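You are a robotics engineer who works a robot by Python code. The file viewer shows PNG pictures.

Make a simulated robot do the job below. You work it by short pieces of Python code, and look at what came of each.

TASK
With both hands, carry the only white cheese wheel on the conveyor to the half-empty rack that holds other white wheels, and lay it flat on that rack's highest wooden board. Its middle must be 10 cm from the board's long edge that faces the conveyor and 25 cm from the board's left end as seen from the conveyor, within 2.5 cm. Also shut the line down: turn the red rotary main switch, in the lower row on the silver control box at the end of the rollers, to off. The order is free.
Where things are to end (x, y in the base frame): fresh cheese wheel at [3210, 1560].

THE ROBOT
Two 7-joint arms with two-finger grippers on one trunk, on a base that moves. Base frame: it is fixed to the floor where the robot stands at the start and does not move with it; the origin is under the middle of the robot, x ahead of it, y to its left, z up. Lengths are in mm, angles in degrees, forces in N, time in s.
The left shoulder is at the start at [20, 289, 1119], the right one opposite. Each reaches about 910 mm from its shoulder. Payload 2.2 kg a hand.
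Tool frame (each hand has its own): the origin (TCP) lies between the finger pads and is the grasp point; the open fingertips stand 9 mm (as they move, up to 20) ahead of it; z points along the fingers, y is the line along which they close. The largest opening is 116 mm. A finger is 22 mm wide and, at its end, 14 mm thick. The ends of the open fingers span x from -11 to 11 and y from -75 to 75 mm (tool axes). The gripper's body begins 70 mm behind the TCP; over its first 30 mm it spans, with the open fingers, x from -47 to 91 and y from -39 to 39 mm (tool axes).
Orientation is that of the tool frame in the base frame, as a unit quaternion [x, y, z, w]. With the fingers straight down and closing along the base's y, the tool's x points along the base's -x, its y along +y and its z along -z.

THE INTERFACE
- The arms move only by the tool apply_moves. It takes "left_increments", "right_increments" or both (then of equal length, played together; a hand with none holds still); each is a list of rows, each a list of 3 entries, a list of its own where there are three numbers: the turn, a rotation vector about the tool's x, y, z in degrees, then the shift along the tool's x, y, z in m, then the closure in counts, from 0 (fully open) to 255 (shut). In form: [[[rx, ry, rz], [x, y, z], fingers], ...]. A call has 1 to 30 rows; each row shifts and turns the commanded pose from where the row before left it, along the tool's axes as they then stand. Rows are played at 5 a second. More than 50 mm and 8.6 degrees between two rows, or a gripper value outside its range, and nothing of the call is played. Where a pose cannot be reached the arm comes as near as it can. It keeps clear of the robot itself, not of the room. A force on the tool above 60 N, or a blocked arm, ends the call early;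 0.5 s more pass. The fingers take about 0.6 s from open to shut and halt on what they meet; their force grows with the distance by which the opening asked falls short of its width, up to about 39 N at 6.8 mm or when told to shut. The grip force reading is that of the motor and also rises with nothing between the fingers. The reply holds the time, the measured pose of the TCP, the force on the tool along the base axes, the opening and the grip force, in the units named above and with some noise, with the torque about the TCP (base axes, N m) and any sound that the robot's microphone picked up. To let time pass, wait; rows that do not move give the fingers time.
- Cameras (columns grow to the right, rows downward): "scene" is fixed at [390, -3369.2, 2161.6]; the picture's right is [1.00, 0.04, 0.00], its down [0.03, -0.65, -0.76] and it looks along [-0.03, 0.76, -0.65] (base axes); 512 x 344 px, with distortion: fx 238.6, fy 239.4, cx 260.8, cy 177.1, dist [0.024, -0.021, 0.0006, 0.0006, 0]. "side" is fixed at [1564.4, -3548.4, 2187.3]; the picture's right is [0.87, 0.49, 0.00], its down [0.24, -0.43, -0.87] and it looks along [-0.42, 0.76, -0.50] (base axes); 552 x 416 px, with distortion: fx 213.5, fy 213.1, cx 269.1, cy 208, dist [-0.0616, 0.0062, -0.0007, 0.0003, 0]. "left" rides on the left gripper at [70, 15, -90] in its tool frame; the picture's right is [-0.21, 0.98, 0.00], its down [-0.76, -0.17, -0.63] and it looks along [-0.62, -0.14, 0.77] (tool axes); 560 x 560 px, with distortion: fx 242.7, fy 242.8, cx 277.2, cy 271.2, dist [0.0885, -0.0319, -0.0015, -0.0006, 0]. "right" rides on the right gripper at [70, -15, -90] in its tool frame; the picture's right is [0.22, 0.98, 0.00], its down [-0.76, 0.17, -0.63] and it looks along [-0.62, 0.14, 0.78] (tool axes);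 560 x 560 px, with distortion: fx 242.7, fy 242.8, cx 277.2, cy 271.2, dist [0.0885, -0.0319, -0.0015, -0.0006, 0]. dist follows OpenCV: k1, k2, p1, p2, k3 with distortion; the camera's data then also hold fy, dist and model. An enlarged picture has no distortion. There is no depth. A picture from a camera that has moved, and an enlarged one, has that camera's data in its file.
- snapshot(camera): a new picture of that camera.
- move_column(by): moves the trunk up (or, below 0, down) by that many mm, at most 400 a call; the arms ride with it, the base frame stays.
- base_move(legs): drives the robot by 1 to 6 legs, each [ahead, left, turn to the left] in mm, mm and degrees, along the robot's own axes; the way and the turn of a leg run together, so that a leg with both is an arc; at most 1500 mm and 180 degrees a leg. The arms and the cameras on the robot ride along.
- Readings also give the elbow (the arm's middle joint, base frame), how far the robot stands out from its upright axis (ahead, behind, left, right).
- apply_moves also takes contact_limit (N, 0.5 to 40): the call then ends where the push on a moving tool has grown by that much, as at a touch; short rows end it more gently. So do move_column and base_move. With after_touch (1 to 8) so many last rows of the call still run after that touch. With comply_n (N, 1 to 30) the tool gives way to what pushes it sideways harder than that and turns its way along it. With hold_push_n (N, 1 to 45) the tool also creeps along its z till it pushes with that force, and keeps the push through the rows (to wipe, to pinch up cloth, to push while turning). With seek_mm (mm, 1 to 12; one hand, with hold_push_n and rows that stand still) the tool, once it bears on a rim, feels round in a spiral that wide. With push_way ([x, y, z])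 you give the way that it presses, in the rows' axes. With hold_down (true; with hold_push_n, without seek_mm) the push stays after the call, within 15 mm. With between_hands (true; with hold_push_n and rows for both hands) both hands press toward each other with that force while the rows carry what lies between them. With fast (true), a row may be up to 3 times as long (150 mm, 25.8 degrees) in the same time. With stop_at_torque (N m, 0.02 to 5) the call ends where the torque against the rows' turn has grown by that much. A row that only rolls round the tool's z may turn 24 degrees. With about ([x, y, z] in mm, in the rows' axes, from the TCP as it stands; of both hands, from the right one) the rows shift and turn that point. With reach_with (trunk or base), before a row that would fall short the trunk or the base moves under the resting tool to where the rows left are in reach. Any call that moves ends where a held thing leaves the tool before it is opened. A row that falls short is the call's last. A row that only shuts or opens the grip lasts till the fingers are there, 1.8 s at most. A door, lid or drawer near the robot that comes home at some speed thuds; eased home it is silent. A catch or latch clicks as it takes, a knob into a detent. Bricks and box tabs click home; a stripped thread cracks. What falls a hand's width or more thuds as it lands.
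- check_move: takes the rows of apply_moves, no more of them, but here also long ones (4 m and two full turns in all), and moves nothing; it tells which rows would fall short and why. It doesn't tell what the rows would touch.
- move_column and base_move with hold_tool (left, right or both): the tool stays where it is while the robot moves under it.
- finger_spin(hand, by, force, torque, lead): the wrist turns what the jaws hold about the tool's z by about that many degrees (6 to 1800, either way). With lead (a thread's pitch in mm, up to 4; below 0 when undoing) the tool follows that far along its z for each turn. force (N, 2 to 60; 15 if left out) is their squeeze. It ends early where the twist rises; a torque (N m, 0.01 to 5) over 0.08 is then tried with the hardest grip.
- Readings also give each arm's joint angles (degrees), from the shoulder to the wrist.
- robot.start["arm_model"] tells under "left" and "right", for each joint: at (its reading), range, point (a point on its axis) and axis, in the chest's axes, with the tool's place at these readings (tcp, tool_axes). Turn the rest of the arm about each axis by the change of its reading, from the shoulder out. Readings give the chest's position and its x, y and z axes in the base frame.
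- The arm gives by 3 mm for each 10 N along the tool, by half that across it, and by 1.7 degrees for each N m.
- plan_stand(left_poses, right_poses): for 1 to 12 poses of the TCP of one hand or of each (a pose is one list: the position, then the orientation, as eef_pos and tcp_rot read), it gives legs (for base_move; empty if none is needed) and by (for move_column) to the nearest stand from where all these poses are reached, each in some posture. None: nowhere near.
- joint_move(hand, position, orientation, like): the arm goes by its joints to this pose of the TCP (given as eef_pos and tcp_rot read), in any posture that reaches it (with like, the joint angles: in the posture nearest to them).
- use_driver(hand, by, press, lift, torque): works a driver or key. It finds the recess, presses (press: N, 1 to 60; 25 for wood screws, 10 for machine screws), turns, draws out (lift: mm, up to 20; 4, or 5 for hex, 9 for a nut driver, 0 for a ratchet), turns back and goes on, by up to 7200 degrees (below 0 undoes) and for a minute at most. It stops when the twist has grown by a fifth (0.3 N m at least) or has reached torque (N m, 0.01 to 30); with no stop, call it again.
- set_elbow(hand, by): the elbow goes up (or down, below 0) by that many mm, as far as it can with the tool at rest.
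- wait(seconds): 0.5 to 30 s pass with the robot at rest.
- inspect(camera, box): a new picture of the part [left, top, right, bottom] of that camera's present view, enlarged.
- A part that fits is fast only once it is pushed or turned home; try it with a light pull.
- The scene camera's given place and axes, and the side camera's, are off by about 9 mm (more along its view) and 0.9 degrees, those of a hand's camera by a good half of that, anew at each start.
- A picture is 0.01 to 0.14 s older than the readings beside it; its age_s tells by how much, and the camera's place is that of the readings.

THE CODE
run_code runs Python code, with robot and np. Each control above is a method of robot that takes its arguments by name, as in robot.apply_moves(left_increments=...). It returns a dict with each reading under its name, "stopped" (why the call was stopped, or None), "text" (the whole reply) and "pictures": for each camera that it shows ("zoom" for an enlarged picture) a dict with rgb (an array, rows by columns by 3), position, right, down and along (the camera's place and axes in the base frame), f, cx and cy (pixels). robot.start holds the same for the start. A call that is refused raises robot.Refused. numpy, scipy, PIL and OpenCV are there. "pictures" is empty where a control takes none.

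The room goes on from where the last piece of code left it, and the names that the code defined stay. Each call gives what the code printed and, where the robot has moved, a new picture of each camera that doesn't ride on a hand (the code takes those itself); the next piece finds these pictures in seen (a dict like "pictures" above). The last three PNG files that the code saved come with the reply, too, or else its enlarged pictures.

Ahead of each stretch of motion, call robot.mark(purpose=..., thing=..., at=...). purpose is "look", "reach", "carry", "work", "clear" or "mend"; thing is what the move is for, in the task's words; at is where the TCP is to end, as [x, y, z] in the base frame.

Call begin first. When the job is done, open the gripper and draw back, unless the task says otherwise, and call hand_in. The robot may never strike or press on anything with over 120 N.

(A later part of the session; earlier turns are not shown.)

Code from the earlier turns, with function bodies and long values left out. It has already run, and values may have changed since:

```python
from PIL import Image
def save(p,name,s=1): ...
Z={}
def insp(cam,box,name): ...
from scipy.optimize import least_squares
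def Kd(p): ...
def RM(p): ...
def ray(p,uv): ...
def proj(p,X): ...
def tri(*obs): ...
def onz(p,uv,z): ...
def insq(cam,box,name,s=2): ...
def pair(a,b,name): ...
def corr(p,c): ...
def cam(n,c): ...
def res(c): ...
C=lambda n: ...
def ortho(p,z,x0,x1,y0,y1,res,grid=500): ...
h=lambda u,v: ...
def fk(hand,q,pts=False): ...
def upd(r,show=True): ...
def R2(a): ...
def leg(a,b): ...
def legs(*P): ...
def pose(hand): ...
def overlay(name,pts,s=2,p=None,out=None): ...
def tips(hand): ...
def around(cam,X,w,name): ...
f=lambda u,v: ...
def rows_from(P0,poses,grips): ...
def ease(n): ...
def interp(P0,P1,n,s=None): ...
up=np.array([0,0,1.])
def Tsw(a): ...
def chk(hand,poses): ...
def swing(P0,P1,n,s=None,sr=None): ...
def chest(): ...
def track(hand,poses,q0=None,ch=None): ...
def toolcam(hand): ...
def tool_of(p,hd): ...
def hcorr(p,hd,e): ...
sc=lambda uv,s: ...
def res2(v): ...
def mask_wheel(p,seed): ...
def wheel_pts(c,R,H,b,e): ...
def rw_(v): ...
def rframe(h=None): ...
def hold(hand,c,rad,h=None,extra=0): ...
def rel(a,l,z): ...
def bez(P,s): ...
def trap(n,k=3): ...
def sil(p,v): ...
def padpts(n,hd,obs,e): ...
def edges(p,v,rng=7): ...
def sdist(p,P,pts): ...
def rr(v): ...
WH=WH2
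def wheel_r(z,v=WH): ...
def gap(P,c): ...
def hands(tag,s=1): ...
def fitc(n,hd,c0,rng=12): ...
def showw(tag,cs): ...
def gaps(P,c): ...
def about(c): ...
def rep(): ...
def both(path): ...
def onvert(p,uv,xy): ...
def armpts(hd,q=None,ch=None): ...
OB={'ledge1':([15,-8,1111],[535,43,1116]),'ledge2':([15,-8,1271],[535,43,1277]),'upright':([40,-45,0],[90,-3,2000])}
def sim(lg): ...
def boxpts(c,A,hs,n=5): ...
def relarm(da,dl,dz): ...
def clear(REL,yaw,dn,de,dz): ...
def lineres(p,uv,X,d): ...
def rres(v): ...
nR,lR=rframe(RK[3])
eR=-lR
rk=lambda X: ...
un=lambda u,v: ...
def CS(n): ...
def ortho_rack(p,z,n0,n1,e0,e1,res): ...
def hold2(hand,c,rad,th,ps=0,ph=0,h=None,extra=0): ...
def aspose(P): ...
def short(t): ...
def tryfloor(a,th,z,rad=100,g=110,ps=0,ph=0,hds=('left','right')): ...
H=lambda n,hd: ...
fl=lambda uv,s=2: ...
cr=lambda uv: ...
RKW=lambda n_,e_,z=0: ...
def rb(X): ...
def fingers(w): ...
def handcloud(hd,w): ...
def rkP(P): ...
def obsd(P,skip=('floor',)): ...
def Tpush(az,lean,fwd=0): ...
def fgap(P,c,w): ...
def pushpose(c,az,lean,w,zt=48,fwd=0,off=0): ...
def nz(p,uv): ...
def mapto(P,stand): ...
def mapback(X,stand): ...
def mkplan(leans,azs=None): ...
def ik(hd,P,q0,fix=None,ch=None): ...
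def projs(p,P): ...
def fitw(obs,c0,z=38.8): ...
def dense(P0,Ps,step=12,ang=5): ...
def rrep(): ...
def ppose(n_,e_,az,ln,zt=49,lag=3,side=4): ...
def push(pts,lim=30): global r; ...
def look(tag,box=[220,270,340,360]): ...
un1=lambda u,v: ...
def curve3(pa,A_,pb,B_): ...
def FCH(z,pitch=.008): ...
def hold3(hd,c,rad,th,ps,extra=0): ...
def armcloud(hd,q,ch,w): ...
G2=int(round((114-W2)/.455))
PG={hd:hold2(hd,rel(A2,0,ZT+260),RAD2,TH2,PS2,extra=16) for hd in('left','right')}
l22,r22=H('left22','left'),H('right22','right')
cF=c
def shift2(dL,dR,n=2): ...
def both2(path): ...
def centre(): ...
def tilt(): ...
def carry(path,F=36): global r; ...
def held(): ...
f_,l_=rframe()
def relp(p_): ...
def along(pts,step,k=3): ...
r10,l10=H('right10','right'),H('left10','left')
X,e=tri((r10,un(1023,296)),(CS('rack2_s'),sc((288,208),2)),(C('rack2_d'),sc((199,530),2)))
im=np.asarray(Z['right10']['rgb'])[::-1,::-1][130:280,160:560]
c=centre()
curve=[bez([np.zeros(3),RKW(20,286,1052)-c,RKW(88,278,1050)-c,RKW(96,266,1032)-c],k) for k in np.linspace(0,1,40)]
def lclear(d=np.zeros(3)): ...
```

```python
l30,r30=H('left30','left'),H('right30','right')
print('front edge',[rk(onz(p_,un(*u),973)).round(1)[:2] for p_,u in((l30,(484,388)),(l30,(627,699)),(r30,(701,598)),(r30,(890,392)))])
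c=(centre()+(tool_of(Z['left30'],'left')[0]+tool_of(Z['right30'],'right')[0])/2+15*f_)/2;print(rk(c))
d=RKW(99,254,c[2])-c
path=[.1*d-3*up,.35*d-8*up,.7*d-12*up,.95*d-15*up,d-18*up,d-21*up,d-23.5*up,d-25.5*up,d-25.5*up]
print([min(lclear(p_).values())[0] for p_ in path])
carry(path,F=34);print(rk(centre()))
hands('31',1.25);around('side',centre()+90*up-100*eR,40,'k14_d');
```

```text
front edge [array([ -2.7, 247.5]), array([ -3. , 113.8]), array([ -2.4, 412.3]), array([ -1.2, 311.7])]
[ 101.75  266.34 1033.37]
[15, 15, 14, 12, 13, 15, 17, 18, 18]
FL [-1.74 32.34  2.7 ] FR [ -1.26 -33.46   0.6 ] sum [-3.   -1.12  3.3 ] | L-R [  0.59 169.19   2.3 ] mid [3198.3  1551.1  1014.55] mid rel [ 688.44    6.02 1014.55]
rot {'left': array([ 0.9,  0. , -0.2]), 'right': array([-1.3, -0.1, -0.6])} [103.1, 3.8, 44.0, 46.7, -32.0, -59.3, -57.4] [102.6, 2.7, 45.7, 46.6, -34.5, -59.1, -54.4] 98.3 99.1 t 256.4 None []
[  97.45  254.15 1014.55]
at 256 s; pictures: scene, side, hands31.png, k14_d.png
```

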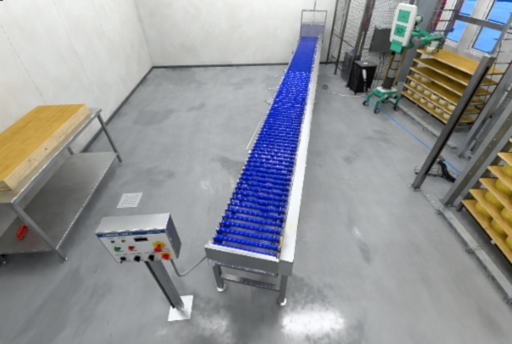

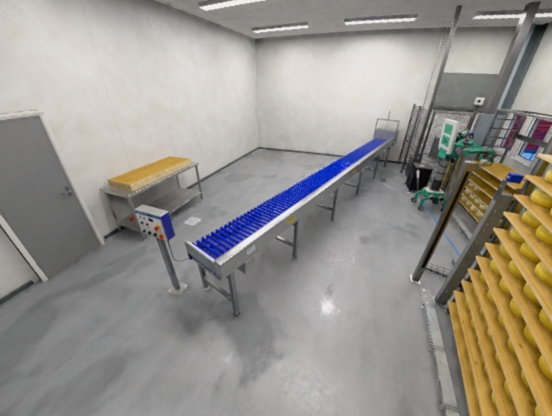

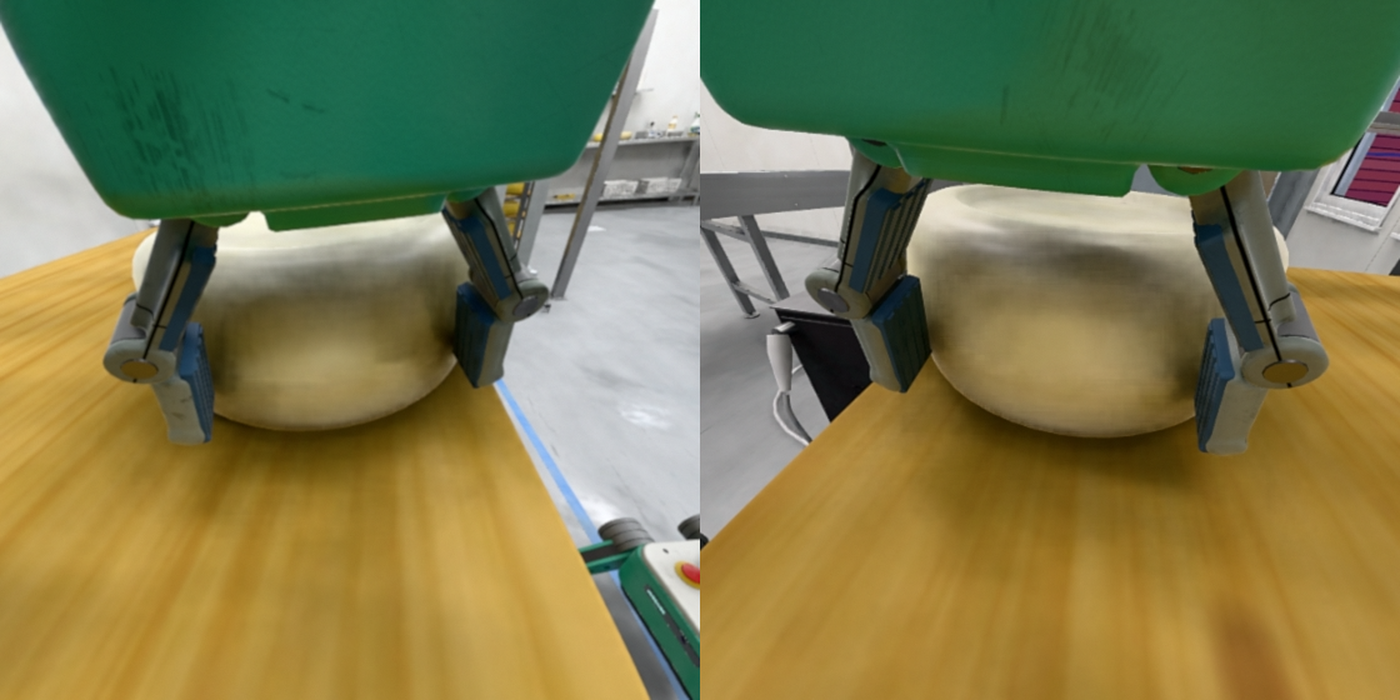

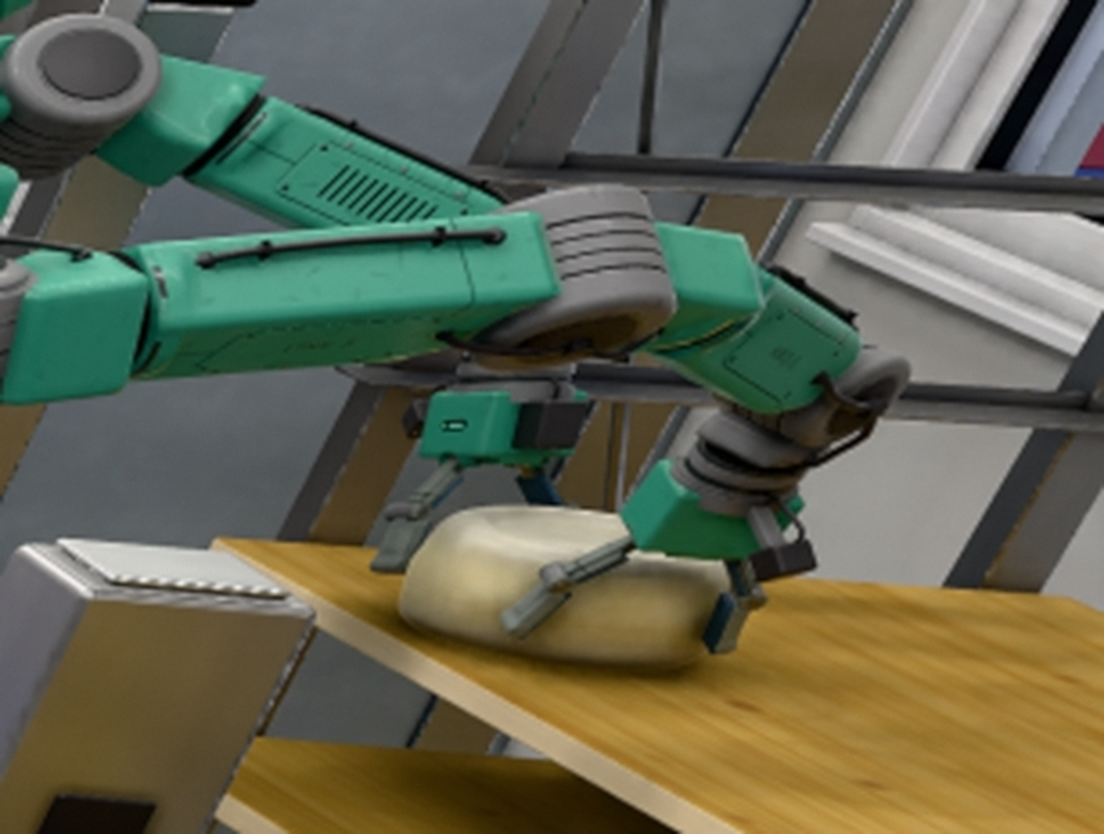

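```python
cB=np.r_[centre()[:2],973+38.8];f_,l_=rframe()
print(lclear(12*l_),lclear(18*l_-8*up-10*f_),lclear(20*l_-8*up-40*f_))
def rowsD(DL,DR):
    return {hd+'_increments':[[[0,0,0],(pose(hd)[1].T@k/1000).round(6).tolist(),G2] for k in np.diff(np.vstack([np.zeros(3),D]),axis=0)] for hd,D in(('left',DL),('right',DR))}
robot.mark(purpose='clear',thing='white cheese wheel',at=(pose('right')[0]-230*f_-50*l_+60*up).round().tolist())
r=upd(robot.apply_moves(**rowsD([5*l_,10*l_-2*up,14*l_-6*up],[-5*l_,-10*l_,-18*l_])),False);rep();tilt()
for hd in PG: print(hd,rb(pose(hd)[0])-rb(cB),[round(g_,1) for g_,_ in fgap(pose(hd),cB,95)])
print(lclear())
```

```text
{'fore': (8, 'ledge2'), 'wrist': (34, 'ledge2'), 'cam': (3, 'ledge1'), 'body': (47, 'ledge1')} {'fore': (19, 'ledge2'), 'wrist': (40, 'ledge2'), 'cam': (5, 'ledge1'), 'body': (40, 'ledge1')} {'fore': (32, 'ledge2'), 'wrist': (41, 'ledge2'), 'cam': (5, 'ledge1'), 'body': (42, 'ledge1')}
FL [-0.71  2.34  0.3 ] FR [-0.44 -0.07 -0.2 ] sum [-1.15  2.27  0.1 ] | L-R [  1.68 178.62  -4.1 ] mid [3198.65 1550.05 1013.45] mid rel [ 688.5     5.1  1013.45]
rot {'left': array([-0.1, -0.1,  0.3]), 'right': array([-0.4, -0.1, -0.7])} [103.2, 4.9, 43.9, 48.7, -31.6, -57.3, -57.4] [103.2, 3.9, 45.6, 48.5, -34.1, -57.8, -54.6] 94.4 106.7 t 258.1 stopped in row 3 (left hand): the held thing left the tool; the commanded pose is now the measured one []
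left [-14.16  88.2   -0.4 ] [np.float64(-1.4), np.float64(0.6)]
right [-15.83 -90.42   3.7 ] [np.float64(2.1), np.float64(0.6)]
{'fore': (14, 'ledge2'), 'wrist': (43, 'ledge2'), 'cam': (14, 'ledge1'), 'body': (52, 'ledge1')}
at 258 s; pictures: scene, side
```

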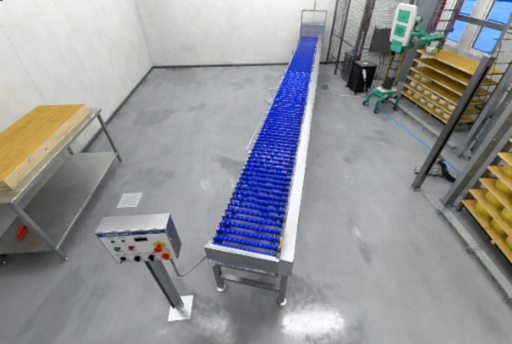

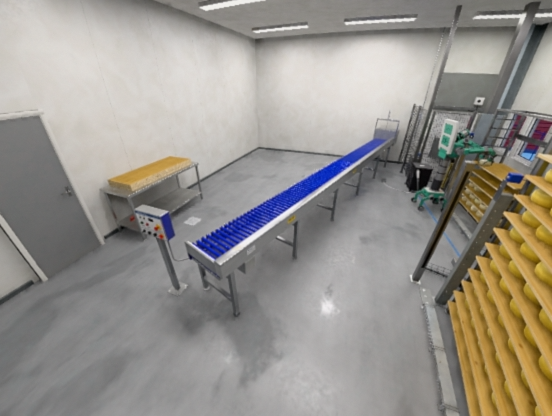

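```python
DL=[a*f_+b*l_+c_*up for a,b,c_ in((0,3,-4),(-1,7,-8),(-5,10,-11),(-16,12,-11),(-36,12,-11),(-62,12,-11),(-92,12,-11),(-124,12,-11),(-156,14,-8),(-186,18,0),(-210,22,12),(-226,25,22),(-232,26,26))]
DR=[a*f_-b*l_+c_*up for a,b,c_ in((0,5,0),(-1,12,1),(-5,18,2),(-16,23,4),(-36,26,6),(-62,27,9),(-92,27,12),(-124,27,15),(-156,27,17),(-186,27,19),(-210,27,21),(-226,27,22),(-232,27,22))]
for hd,D in(('left',DL),('right',DR)):
    X,T=pose(hd);print(hd,[round(min(g_ for g_,_ in fgap((X+d,T),cB,w_))) for d in D[:8] for w_ in(95,113)])
X,T=pose('left');print('ledge',[min(lclear(d).values())[0] for d in DL],'over board',min((X+d+np.vstack(fingers(95))@T.T)[:,2].min() for d in DL)-973)
rw=rowsD(DL,DR)
for v in rw.values():
    for x in v:x[2]=0
ck=robot.check_move(**rw)['text'];print(ck);assert ck.startswith('every')
assert min(min(g_ for g_,_ in fgap((X+d,T),cB,113)) for d in DL)>2.5 and min(min(lclear(d).values())[0] for d in DL)>=7
r=upd(robot.apply_moves(**rw))
hands('32',1.25);around('side',cB-60*eR,36,'k15_d');around('scene',cB-60*eR,42,'k15_s');
```

```text
left [1, 7, 6, 11, 10, 15, 8, 13, 5, 8, 8, 8, 15, 15, 31, 28]
right [4, 11, 10, 16, 17, 23, 19, 24, 20, 23, 23, 25, 31, 32, 45, 45]
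ledge [14, 14, 16, 16, 17, 21, 45, 75, 101, 128, 146, 158, 163] over board 10.328995984717153
every row is in reach
t: 261.9
left_eef_pos: [2941.9, 1585.9, 1036.0]
left_tcp_rot: [0.506, 0.848, -0.081, 0.136]
left_force: [0.8, -1.0, 0.6]
left_wrist_torque: [0.02, -0.01, -0.01]
left_width: 114.2
left_grip_force: 0.0
left_joint angles: [133.9, 14.9, 30.0, 114.5, -36.9, -23.8, -35.5]
left_elbow: [2713.4, 1770.3, 1481.7]
right_eef_pos: [3008.1, 1367.5, 1034.1]
right_tcp_rot: [0.742, -0.653, -0.112, -0.103]
right_force: [0.9, 0.5, 0.9]
right_wrist_torque: [0.01, -0.04, 0.0]
right_width: 114.3
right_grip_force: 0.1
right_joint angles: [133.2, 13.9, 32.0, 114.6, -41.6, -24.1, -29.1]
right_elbow: [2941.0, 1079.5, 1479.9]
left joints allow a turn about the tool's z of: [160.0, -220.0]
right joints allow a turn about the tool's z of: [220.0, -160.0]
trunk travel left (down, up): [-398.0, 92.0]
robot x, y, heading: [2545.8, 1331.4, 18.1]
stands out: [532.0, 307.0, 439.0, 432.0]
chest position: [2550.6, 1332.9, 1253.4]
chest axes: [[0.9508, 0.3096, -0.0043], [-0.3096, 0.9509, -0.0001], [0.004, 0.0014, 1.0]]
at 262 s; pictures: scene, side, hands32.png, k15_d.png, k15_s.png
```

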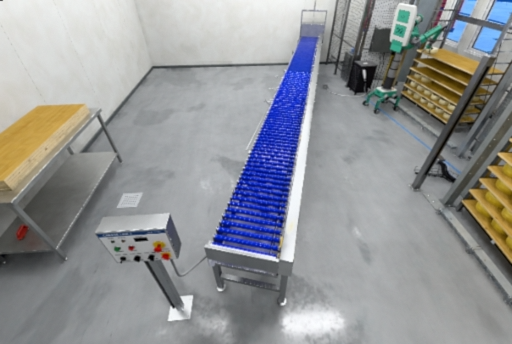

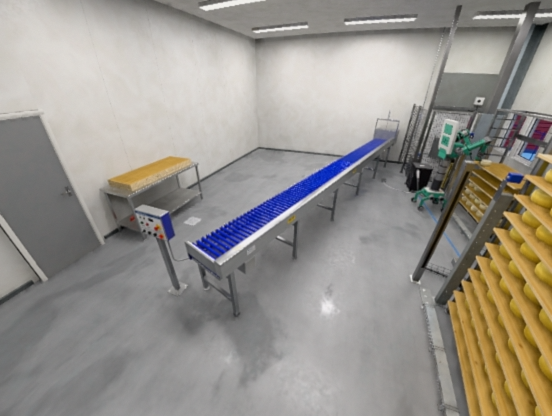

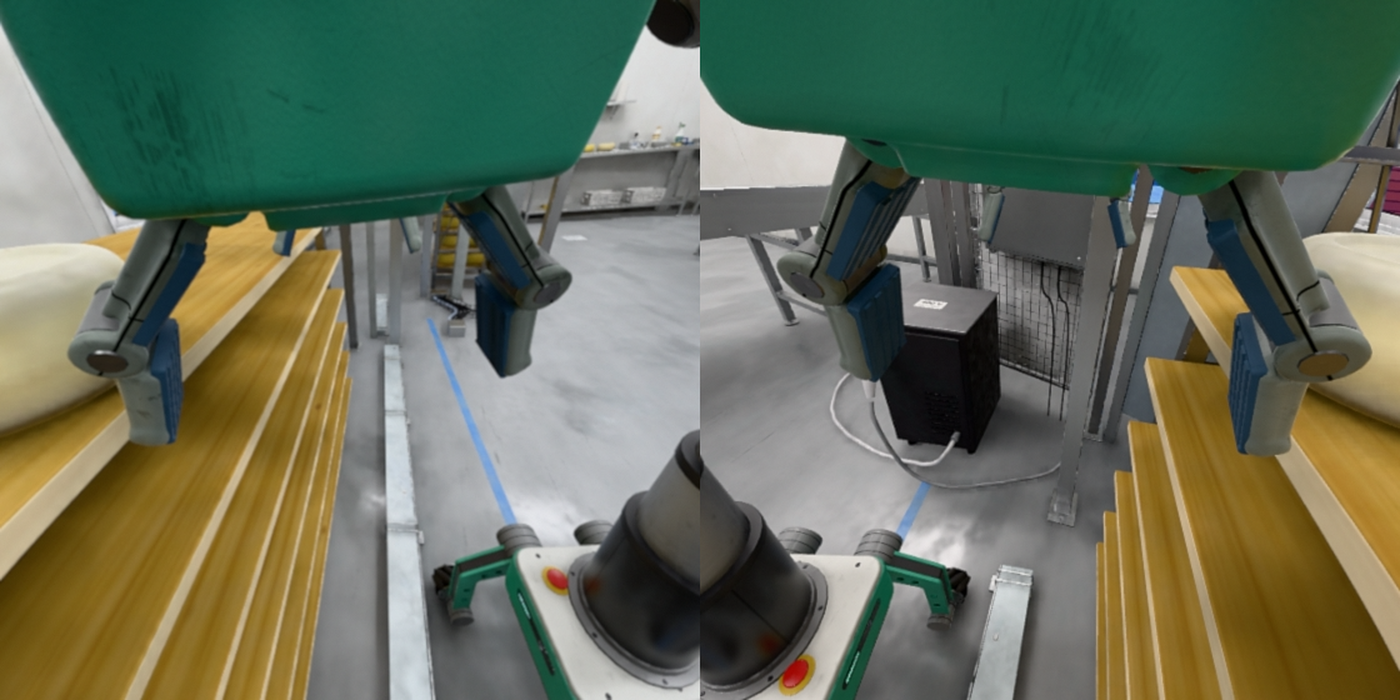

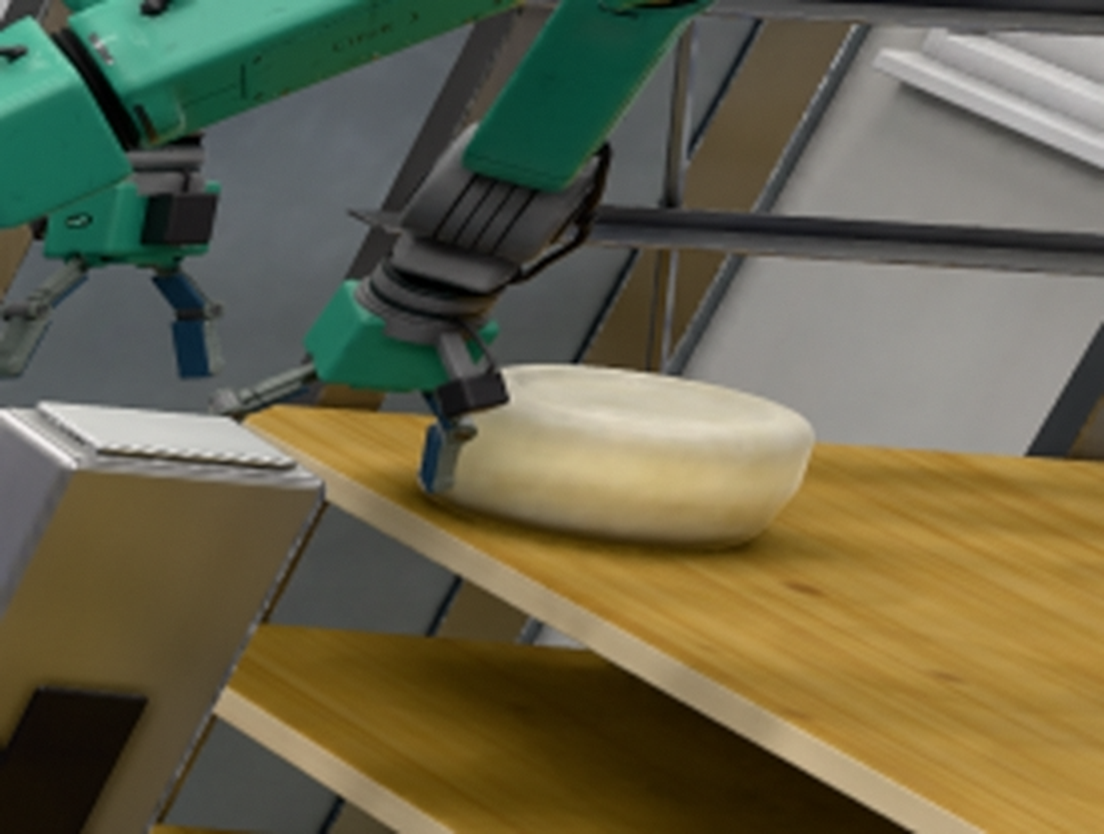

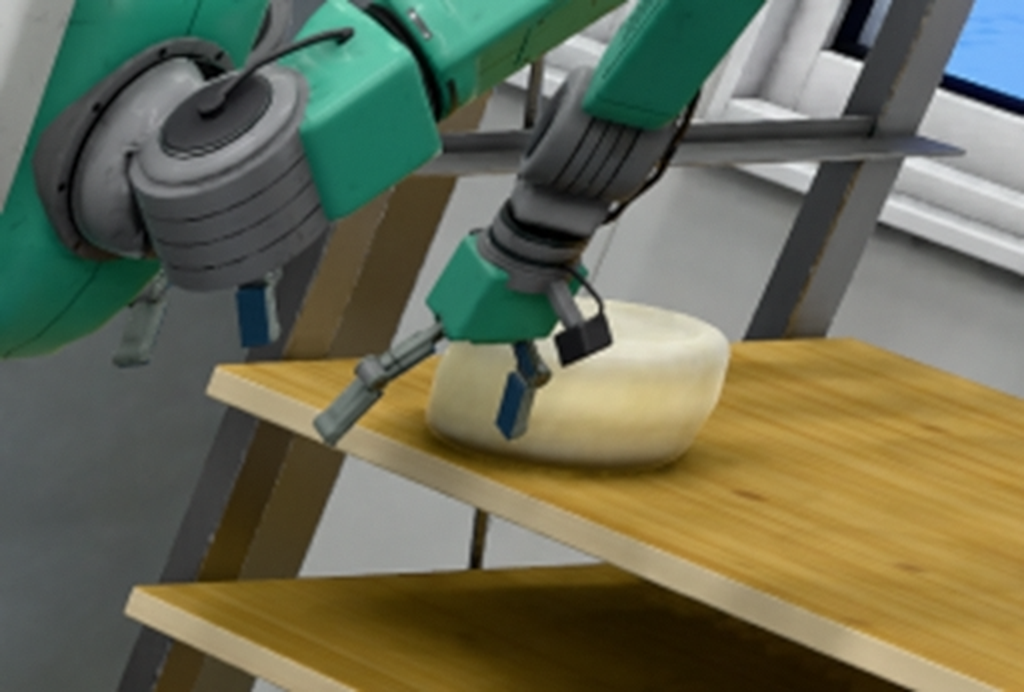

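```python
l32,r32=H('left32','left'),H('right32','right')
oa=(l32,[un(*u) for u in((1,250),(60,243),(115,253),(1,432),(60,410),(100,394))]);ob=(r32,[un(*u) for u in((1310,237),(1350,232),(1398,237),(1330,403),(1398,427))])
c,e=fitw([oa,ob],cB,z=973+38.8);print('hand cams',c,rk(c),e)
p=CS('k15_s');pts=np.array([sc(u,2) for u in((427,415),(437,370),(470,448),(540,463),(620,469),(680,457),(722,385),(730,345),(700,320),(630,301))])
s=least_squares(lambda v:sdist(p,wheel_pts(cB+[v[0],v[1],0],*WH[3:]),pts),[1.,1.],diff_step=.1);cs_=cB+[*s.x,0];k=onz(p,sc((217,367),2),973);print('scene',cs_,'from corner',(cs_-k)@nR,(cs_-k)@eR,s.fun.round(1))
X,e=tri((r32,un(1174,267)),(p,sc((217,367),2)));print('corner',rk(X),e)
insq('scene',[90,205,190,275],'boxE_s');pair('box_s','boxE_s','p1.png')
insq('scene',[390,35,512,135],'rackE_s');pair('rack_s','rackE_s','p2.png');Image.open('p1.png').save('p3.png')
```

```text
hand cams [3219.15 1549.35 1011.8 ] [ 102.65  261.74 1011.8 ] [ 6.4  7.4  3.9 -3.7 -3.3 -0.9  6.5  7.4  6.2 -0.7 -4.5]
scene [3228.23 1581.42 1011.8 ] from corner 122.70911618574554 227.80518742500772 [ 0.5  0.7  0.5  0.5  1.   1.2 -0.1  0.1  1.1  2.4]
corner [  1.76  -3.69 969.85] [1.0, 1.0]
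at 262 s; pictures: rackE_s.png, p2.png, p3.png
```

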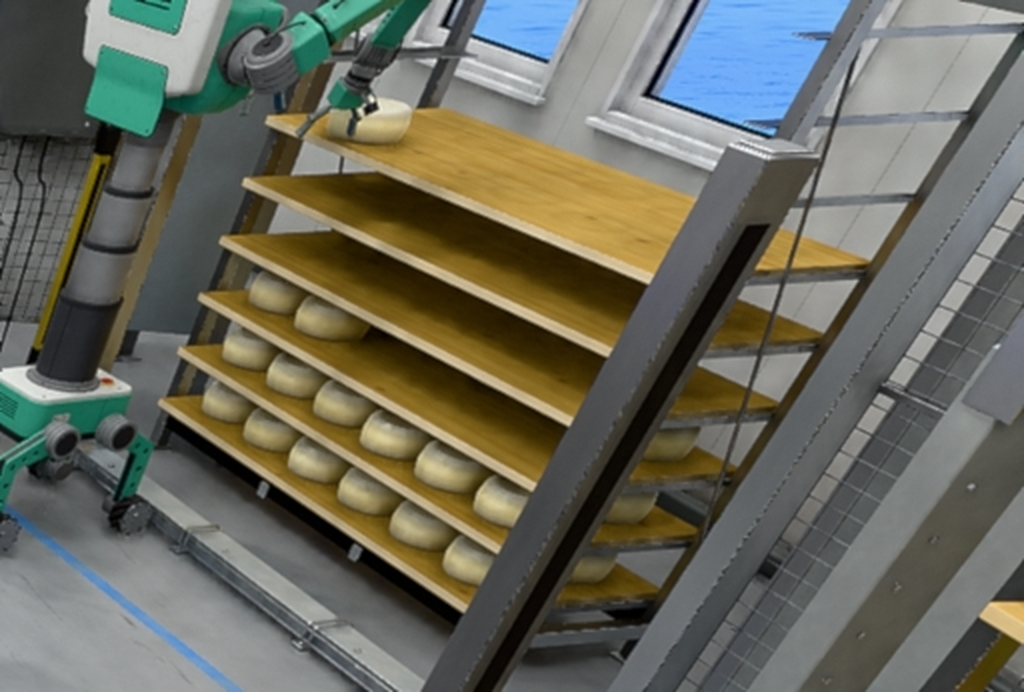

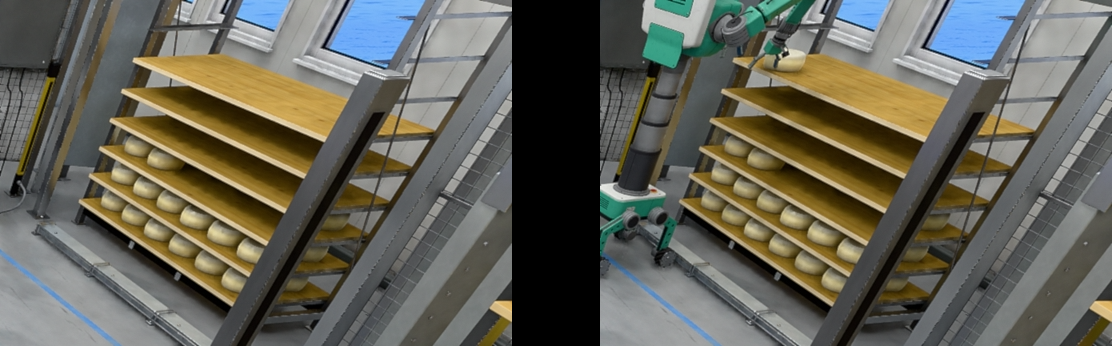

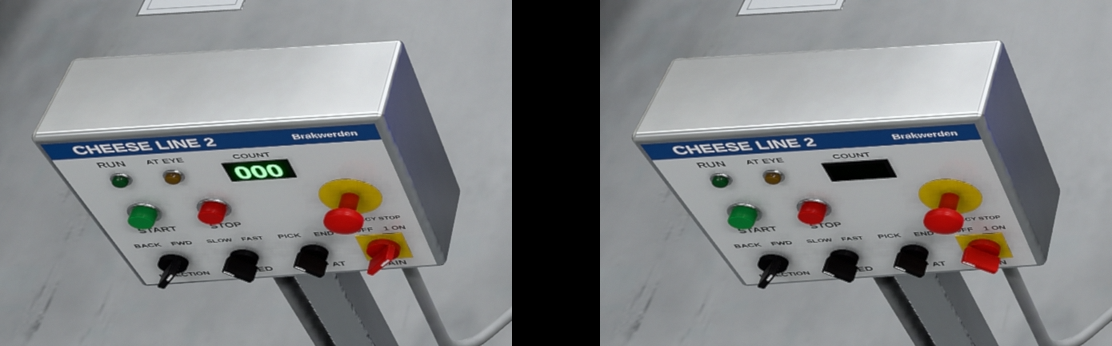

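```python
def rayres(p,pts,c):
    out=[]
    for uv in pts:
        o,v=ray(p,uv);t=((c-o)@v+np.arange(-150,150,.5))[:,None];Q=o+t*v-c;rr_=np.hypot(Q[:,0],Q[:,1]);zz=np.abs(Q[:,2]);R,Hh,b,e=WH[3:7];a=Hh/2-e
        dr=rr_-(R-e-b*(np.minimum(zz,a)/a)**2);dz=zz-a;out.append((np.hypot(np.maximum(dr,0),np.maximum(dz,0))+np.minimum(np.maximum(dr,dz),0)-e).min())
    return out
for nme,obs in(('hands',[oa,ob]),('hands+scene',[oa,ob,(p,pts)])):
    s=least_squares(lambda v:np.concatenate([rayres(p_,q_,cB+v-10) for p_,q_ in obs]),np.full(3,10.),diff_step=.02);c=cB+s.x-10;print(nme,c,rk(c),s.fun.round(1))
print('by the hands at set-down',cB,rk(cB))
for nme,obs,c0_ in(('on the floor',[(l22,[un(*u) for u in((350,434),(295,458),(263,530),(290,605),(348,634),(410,603),(438,530),(410,460))]),(r22,[un(*u) for u in((1050,427),(995,451),(965,520),(992,594),(1047,622),(1110,592),(1138,525),(1112,455))]),(H('right23','right'),[un(*u) for u in((1000,193),(1100,197),(1180,207),(922,240),(945,355),(1010,403),(1090,417),(1170,402))])],cF),):
    s=least_squares(lambda v:np.concatenate([rayres(p_,q_,c0_+v-10) for p_,q_ in obs]),np.full(3,10.),diff_step=.02);print(nme,'centre height',(c0_+s.x-10)[2])
insq('left',[430,190,560,390],'fin_l');save({'rgb':np.asarray(Z['fin_l']['rgb'])[::-1,::-1]},'fin_l.png',1.6)
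```

```text
hands [3213.55 1549.23 1017.56] [  97.14  260.75 1017.56] [ 1.1  1.9 -2.1 -0.5 -0.5  1.6 -0.8  1.3  0.5  2.7 -0.3]
hands+scene [3211.15 1550.99 1018.26] [  95.12  258.56 1018.26] [ 0.8  1.6 -2.2 -1.3 -1.1  1.  -2.7  0.2 -0.4  3.2  0.7  0.2  0.9 -0.3 -0.3  0.4  0.4 -1.2 -0.5  1.5  3.2]
by the hands at set-down [3212.56 1555.76 1011.8 ] [  97.45  254.15 1011.8 ]
on the floor centre height 41.35479833588059
at 262 s; pictures: fin_l.png
```

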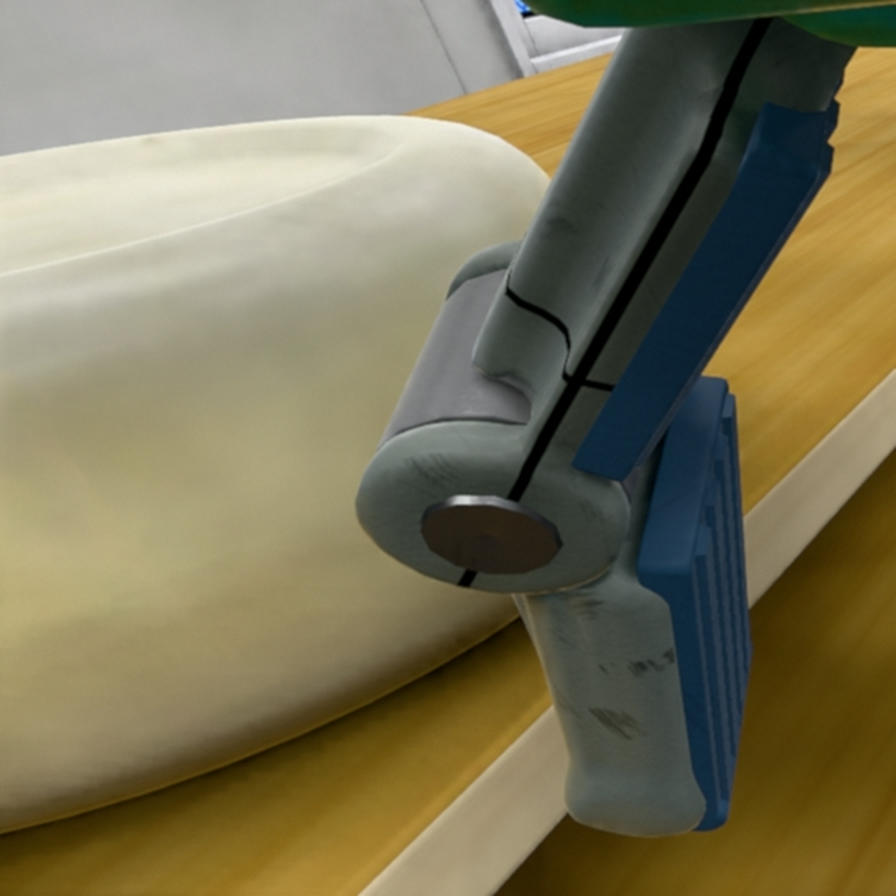

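Request:
hand_in()

```text
Handed in.
```

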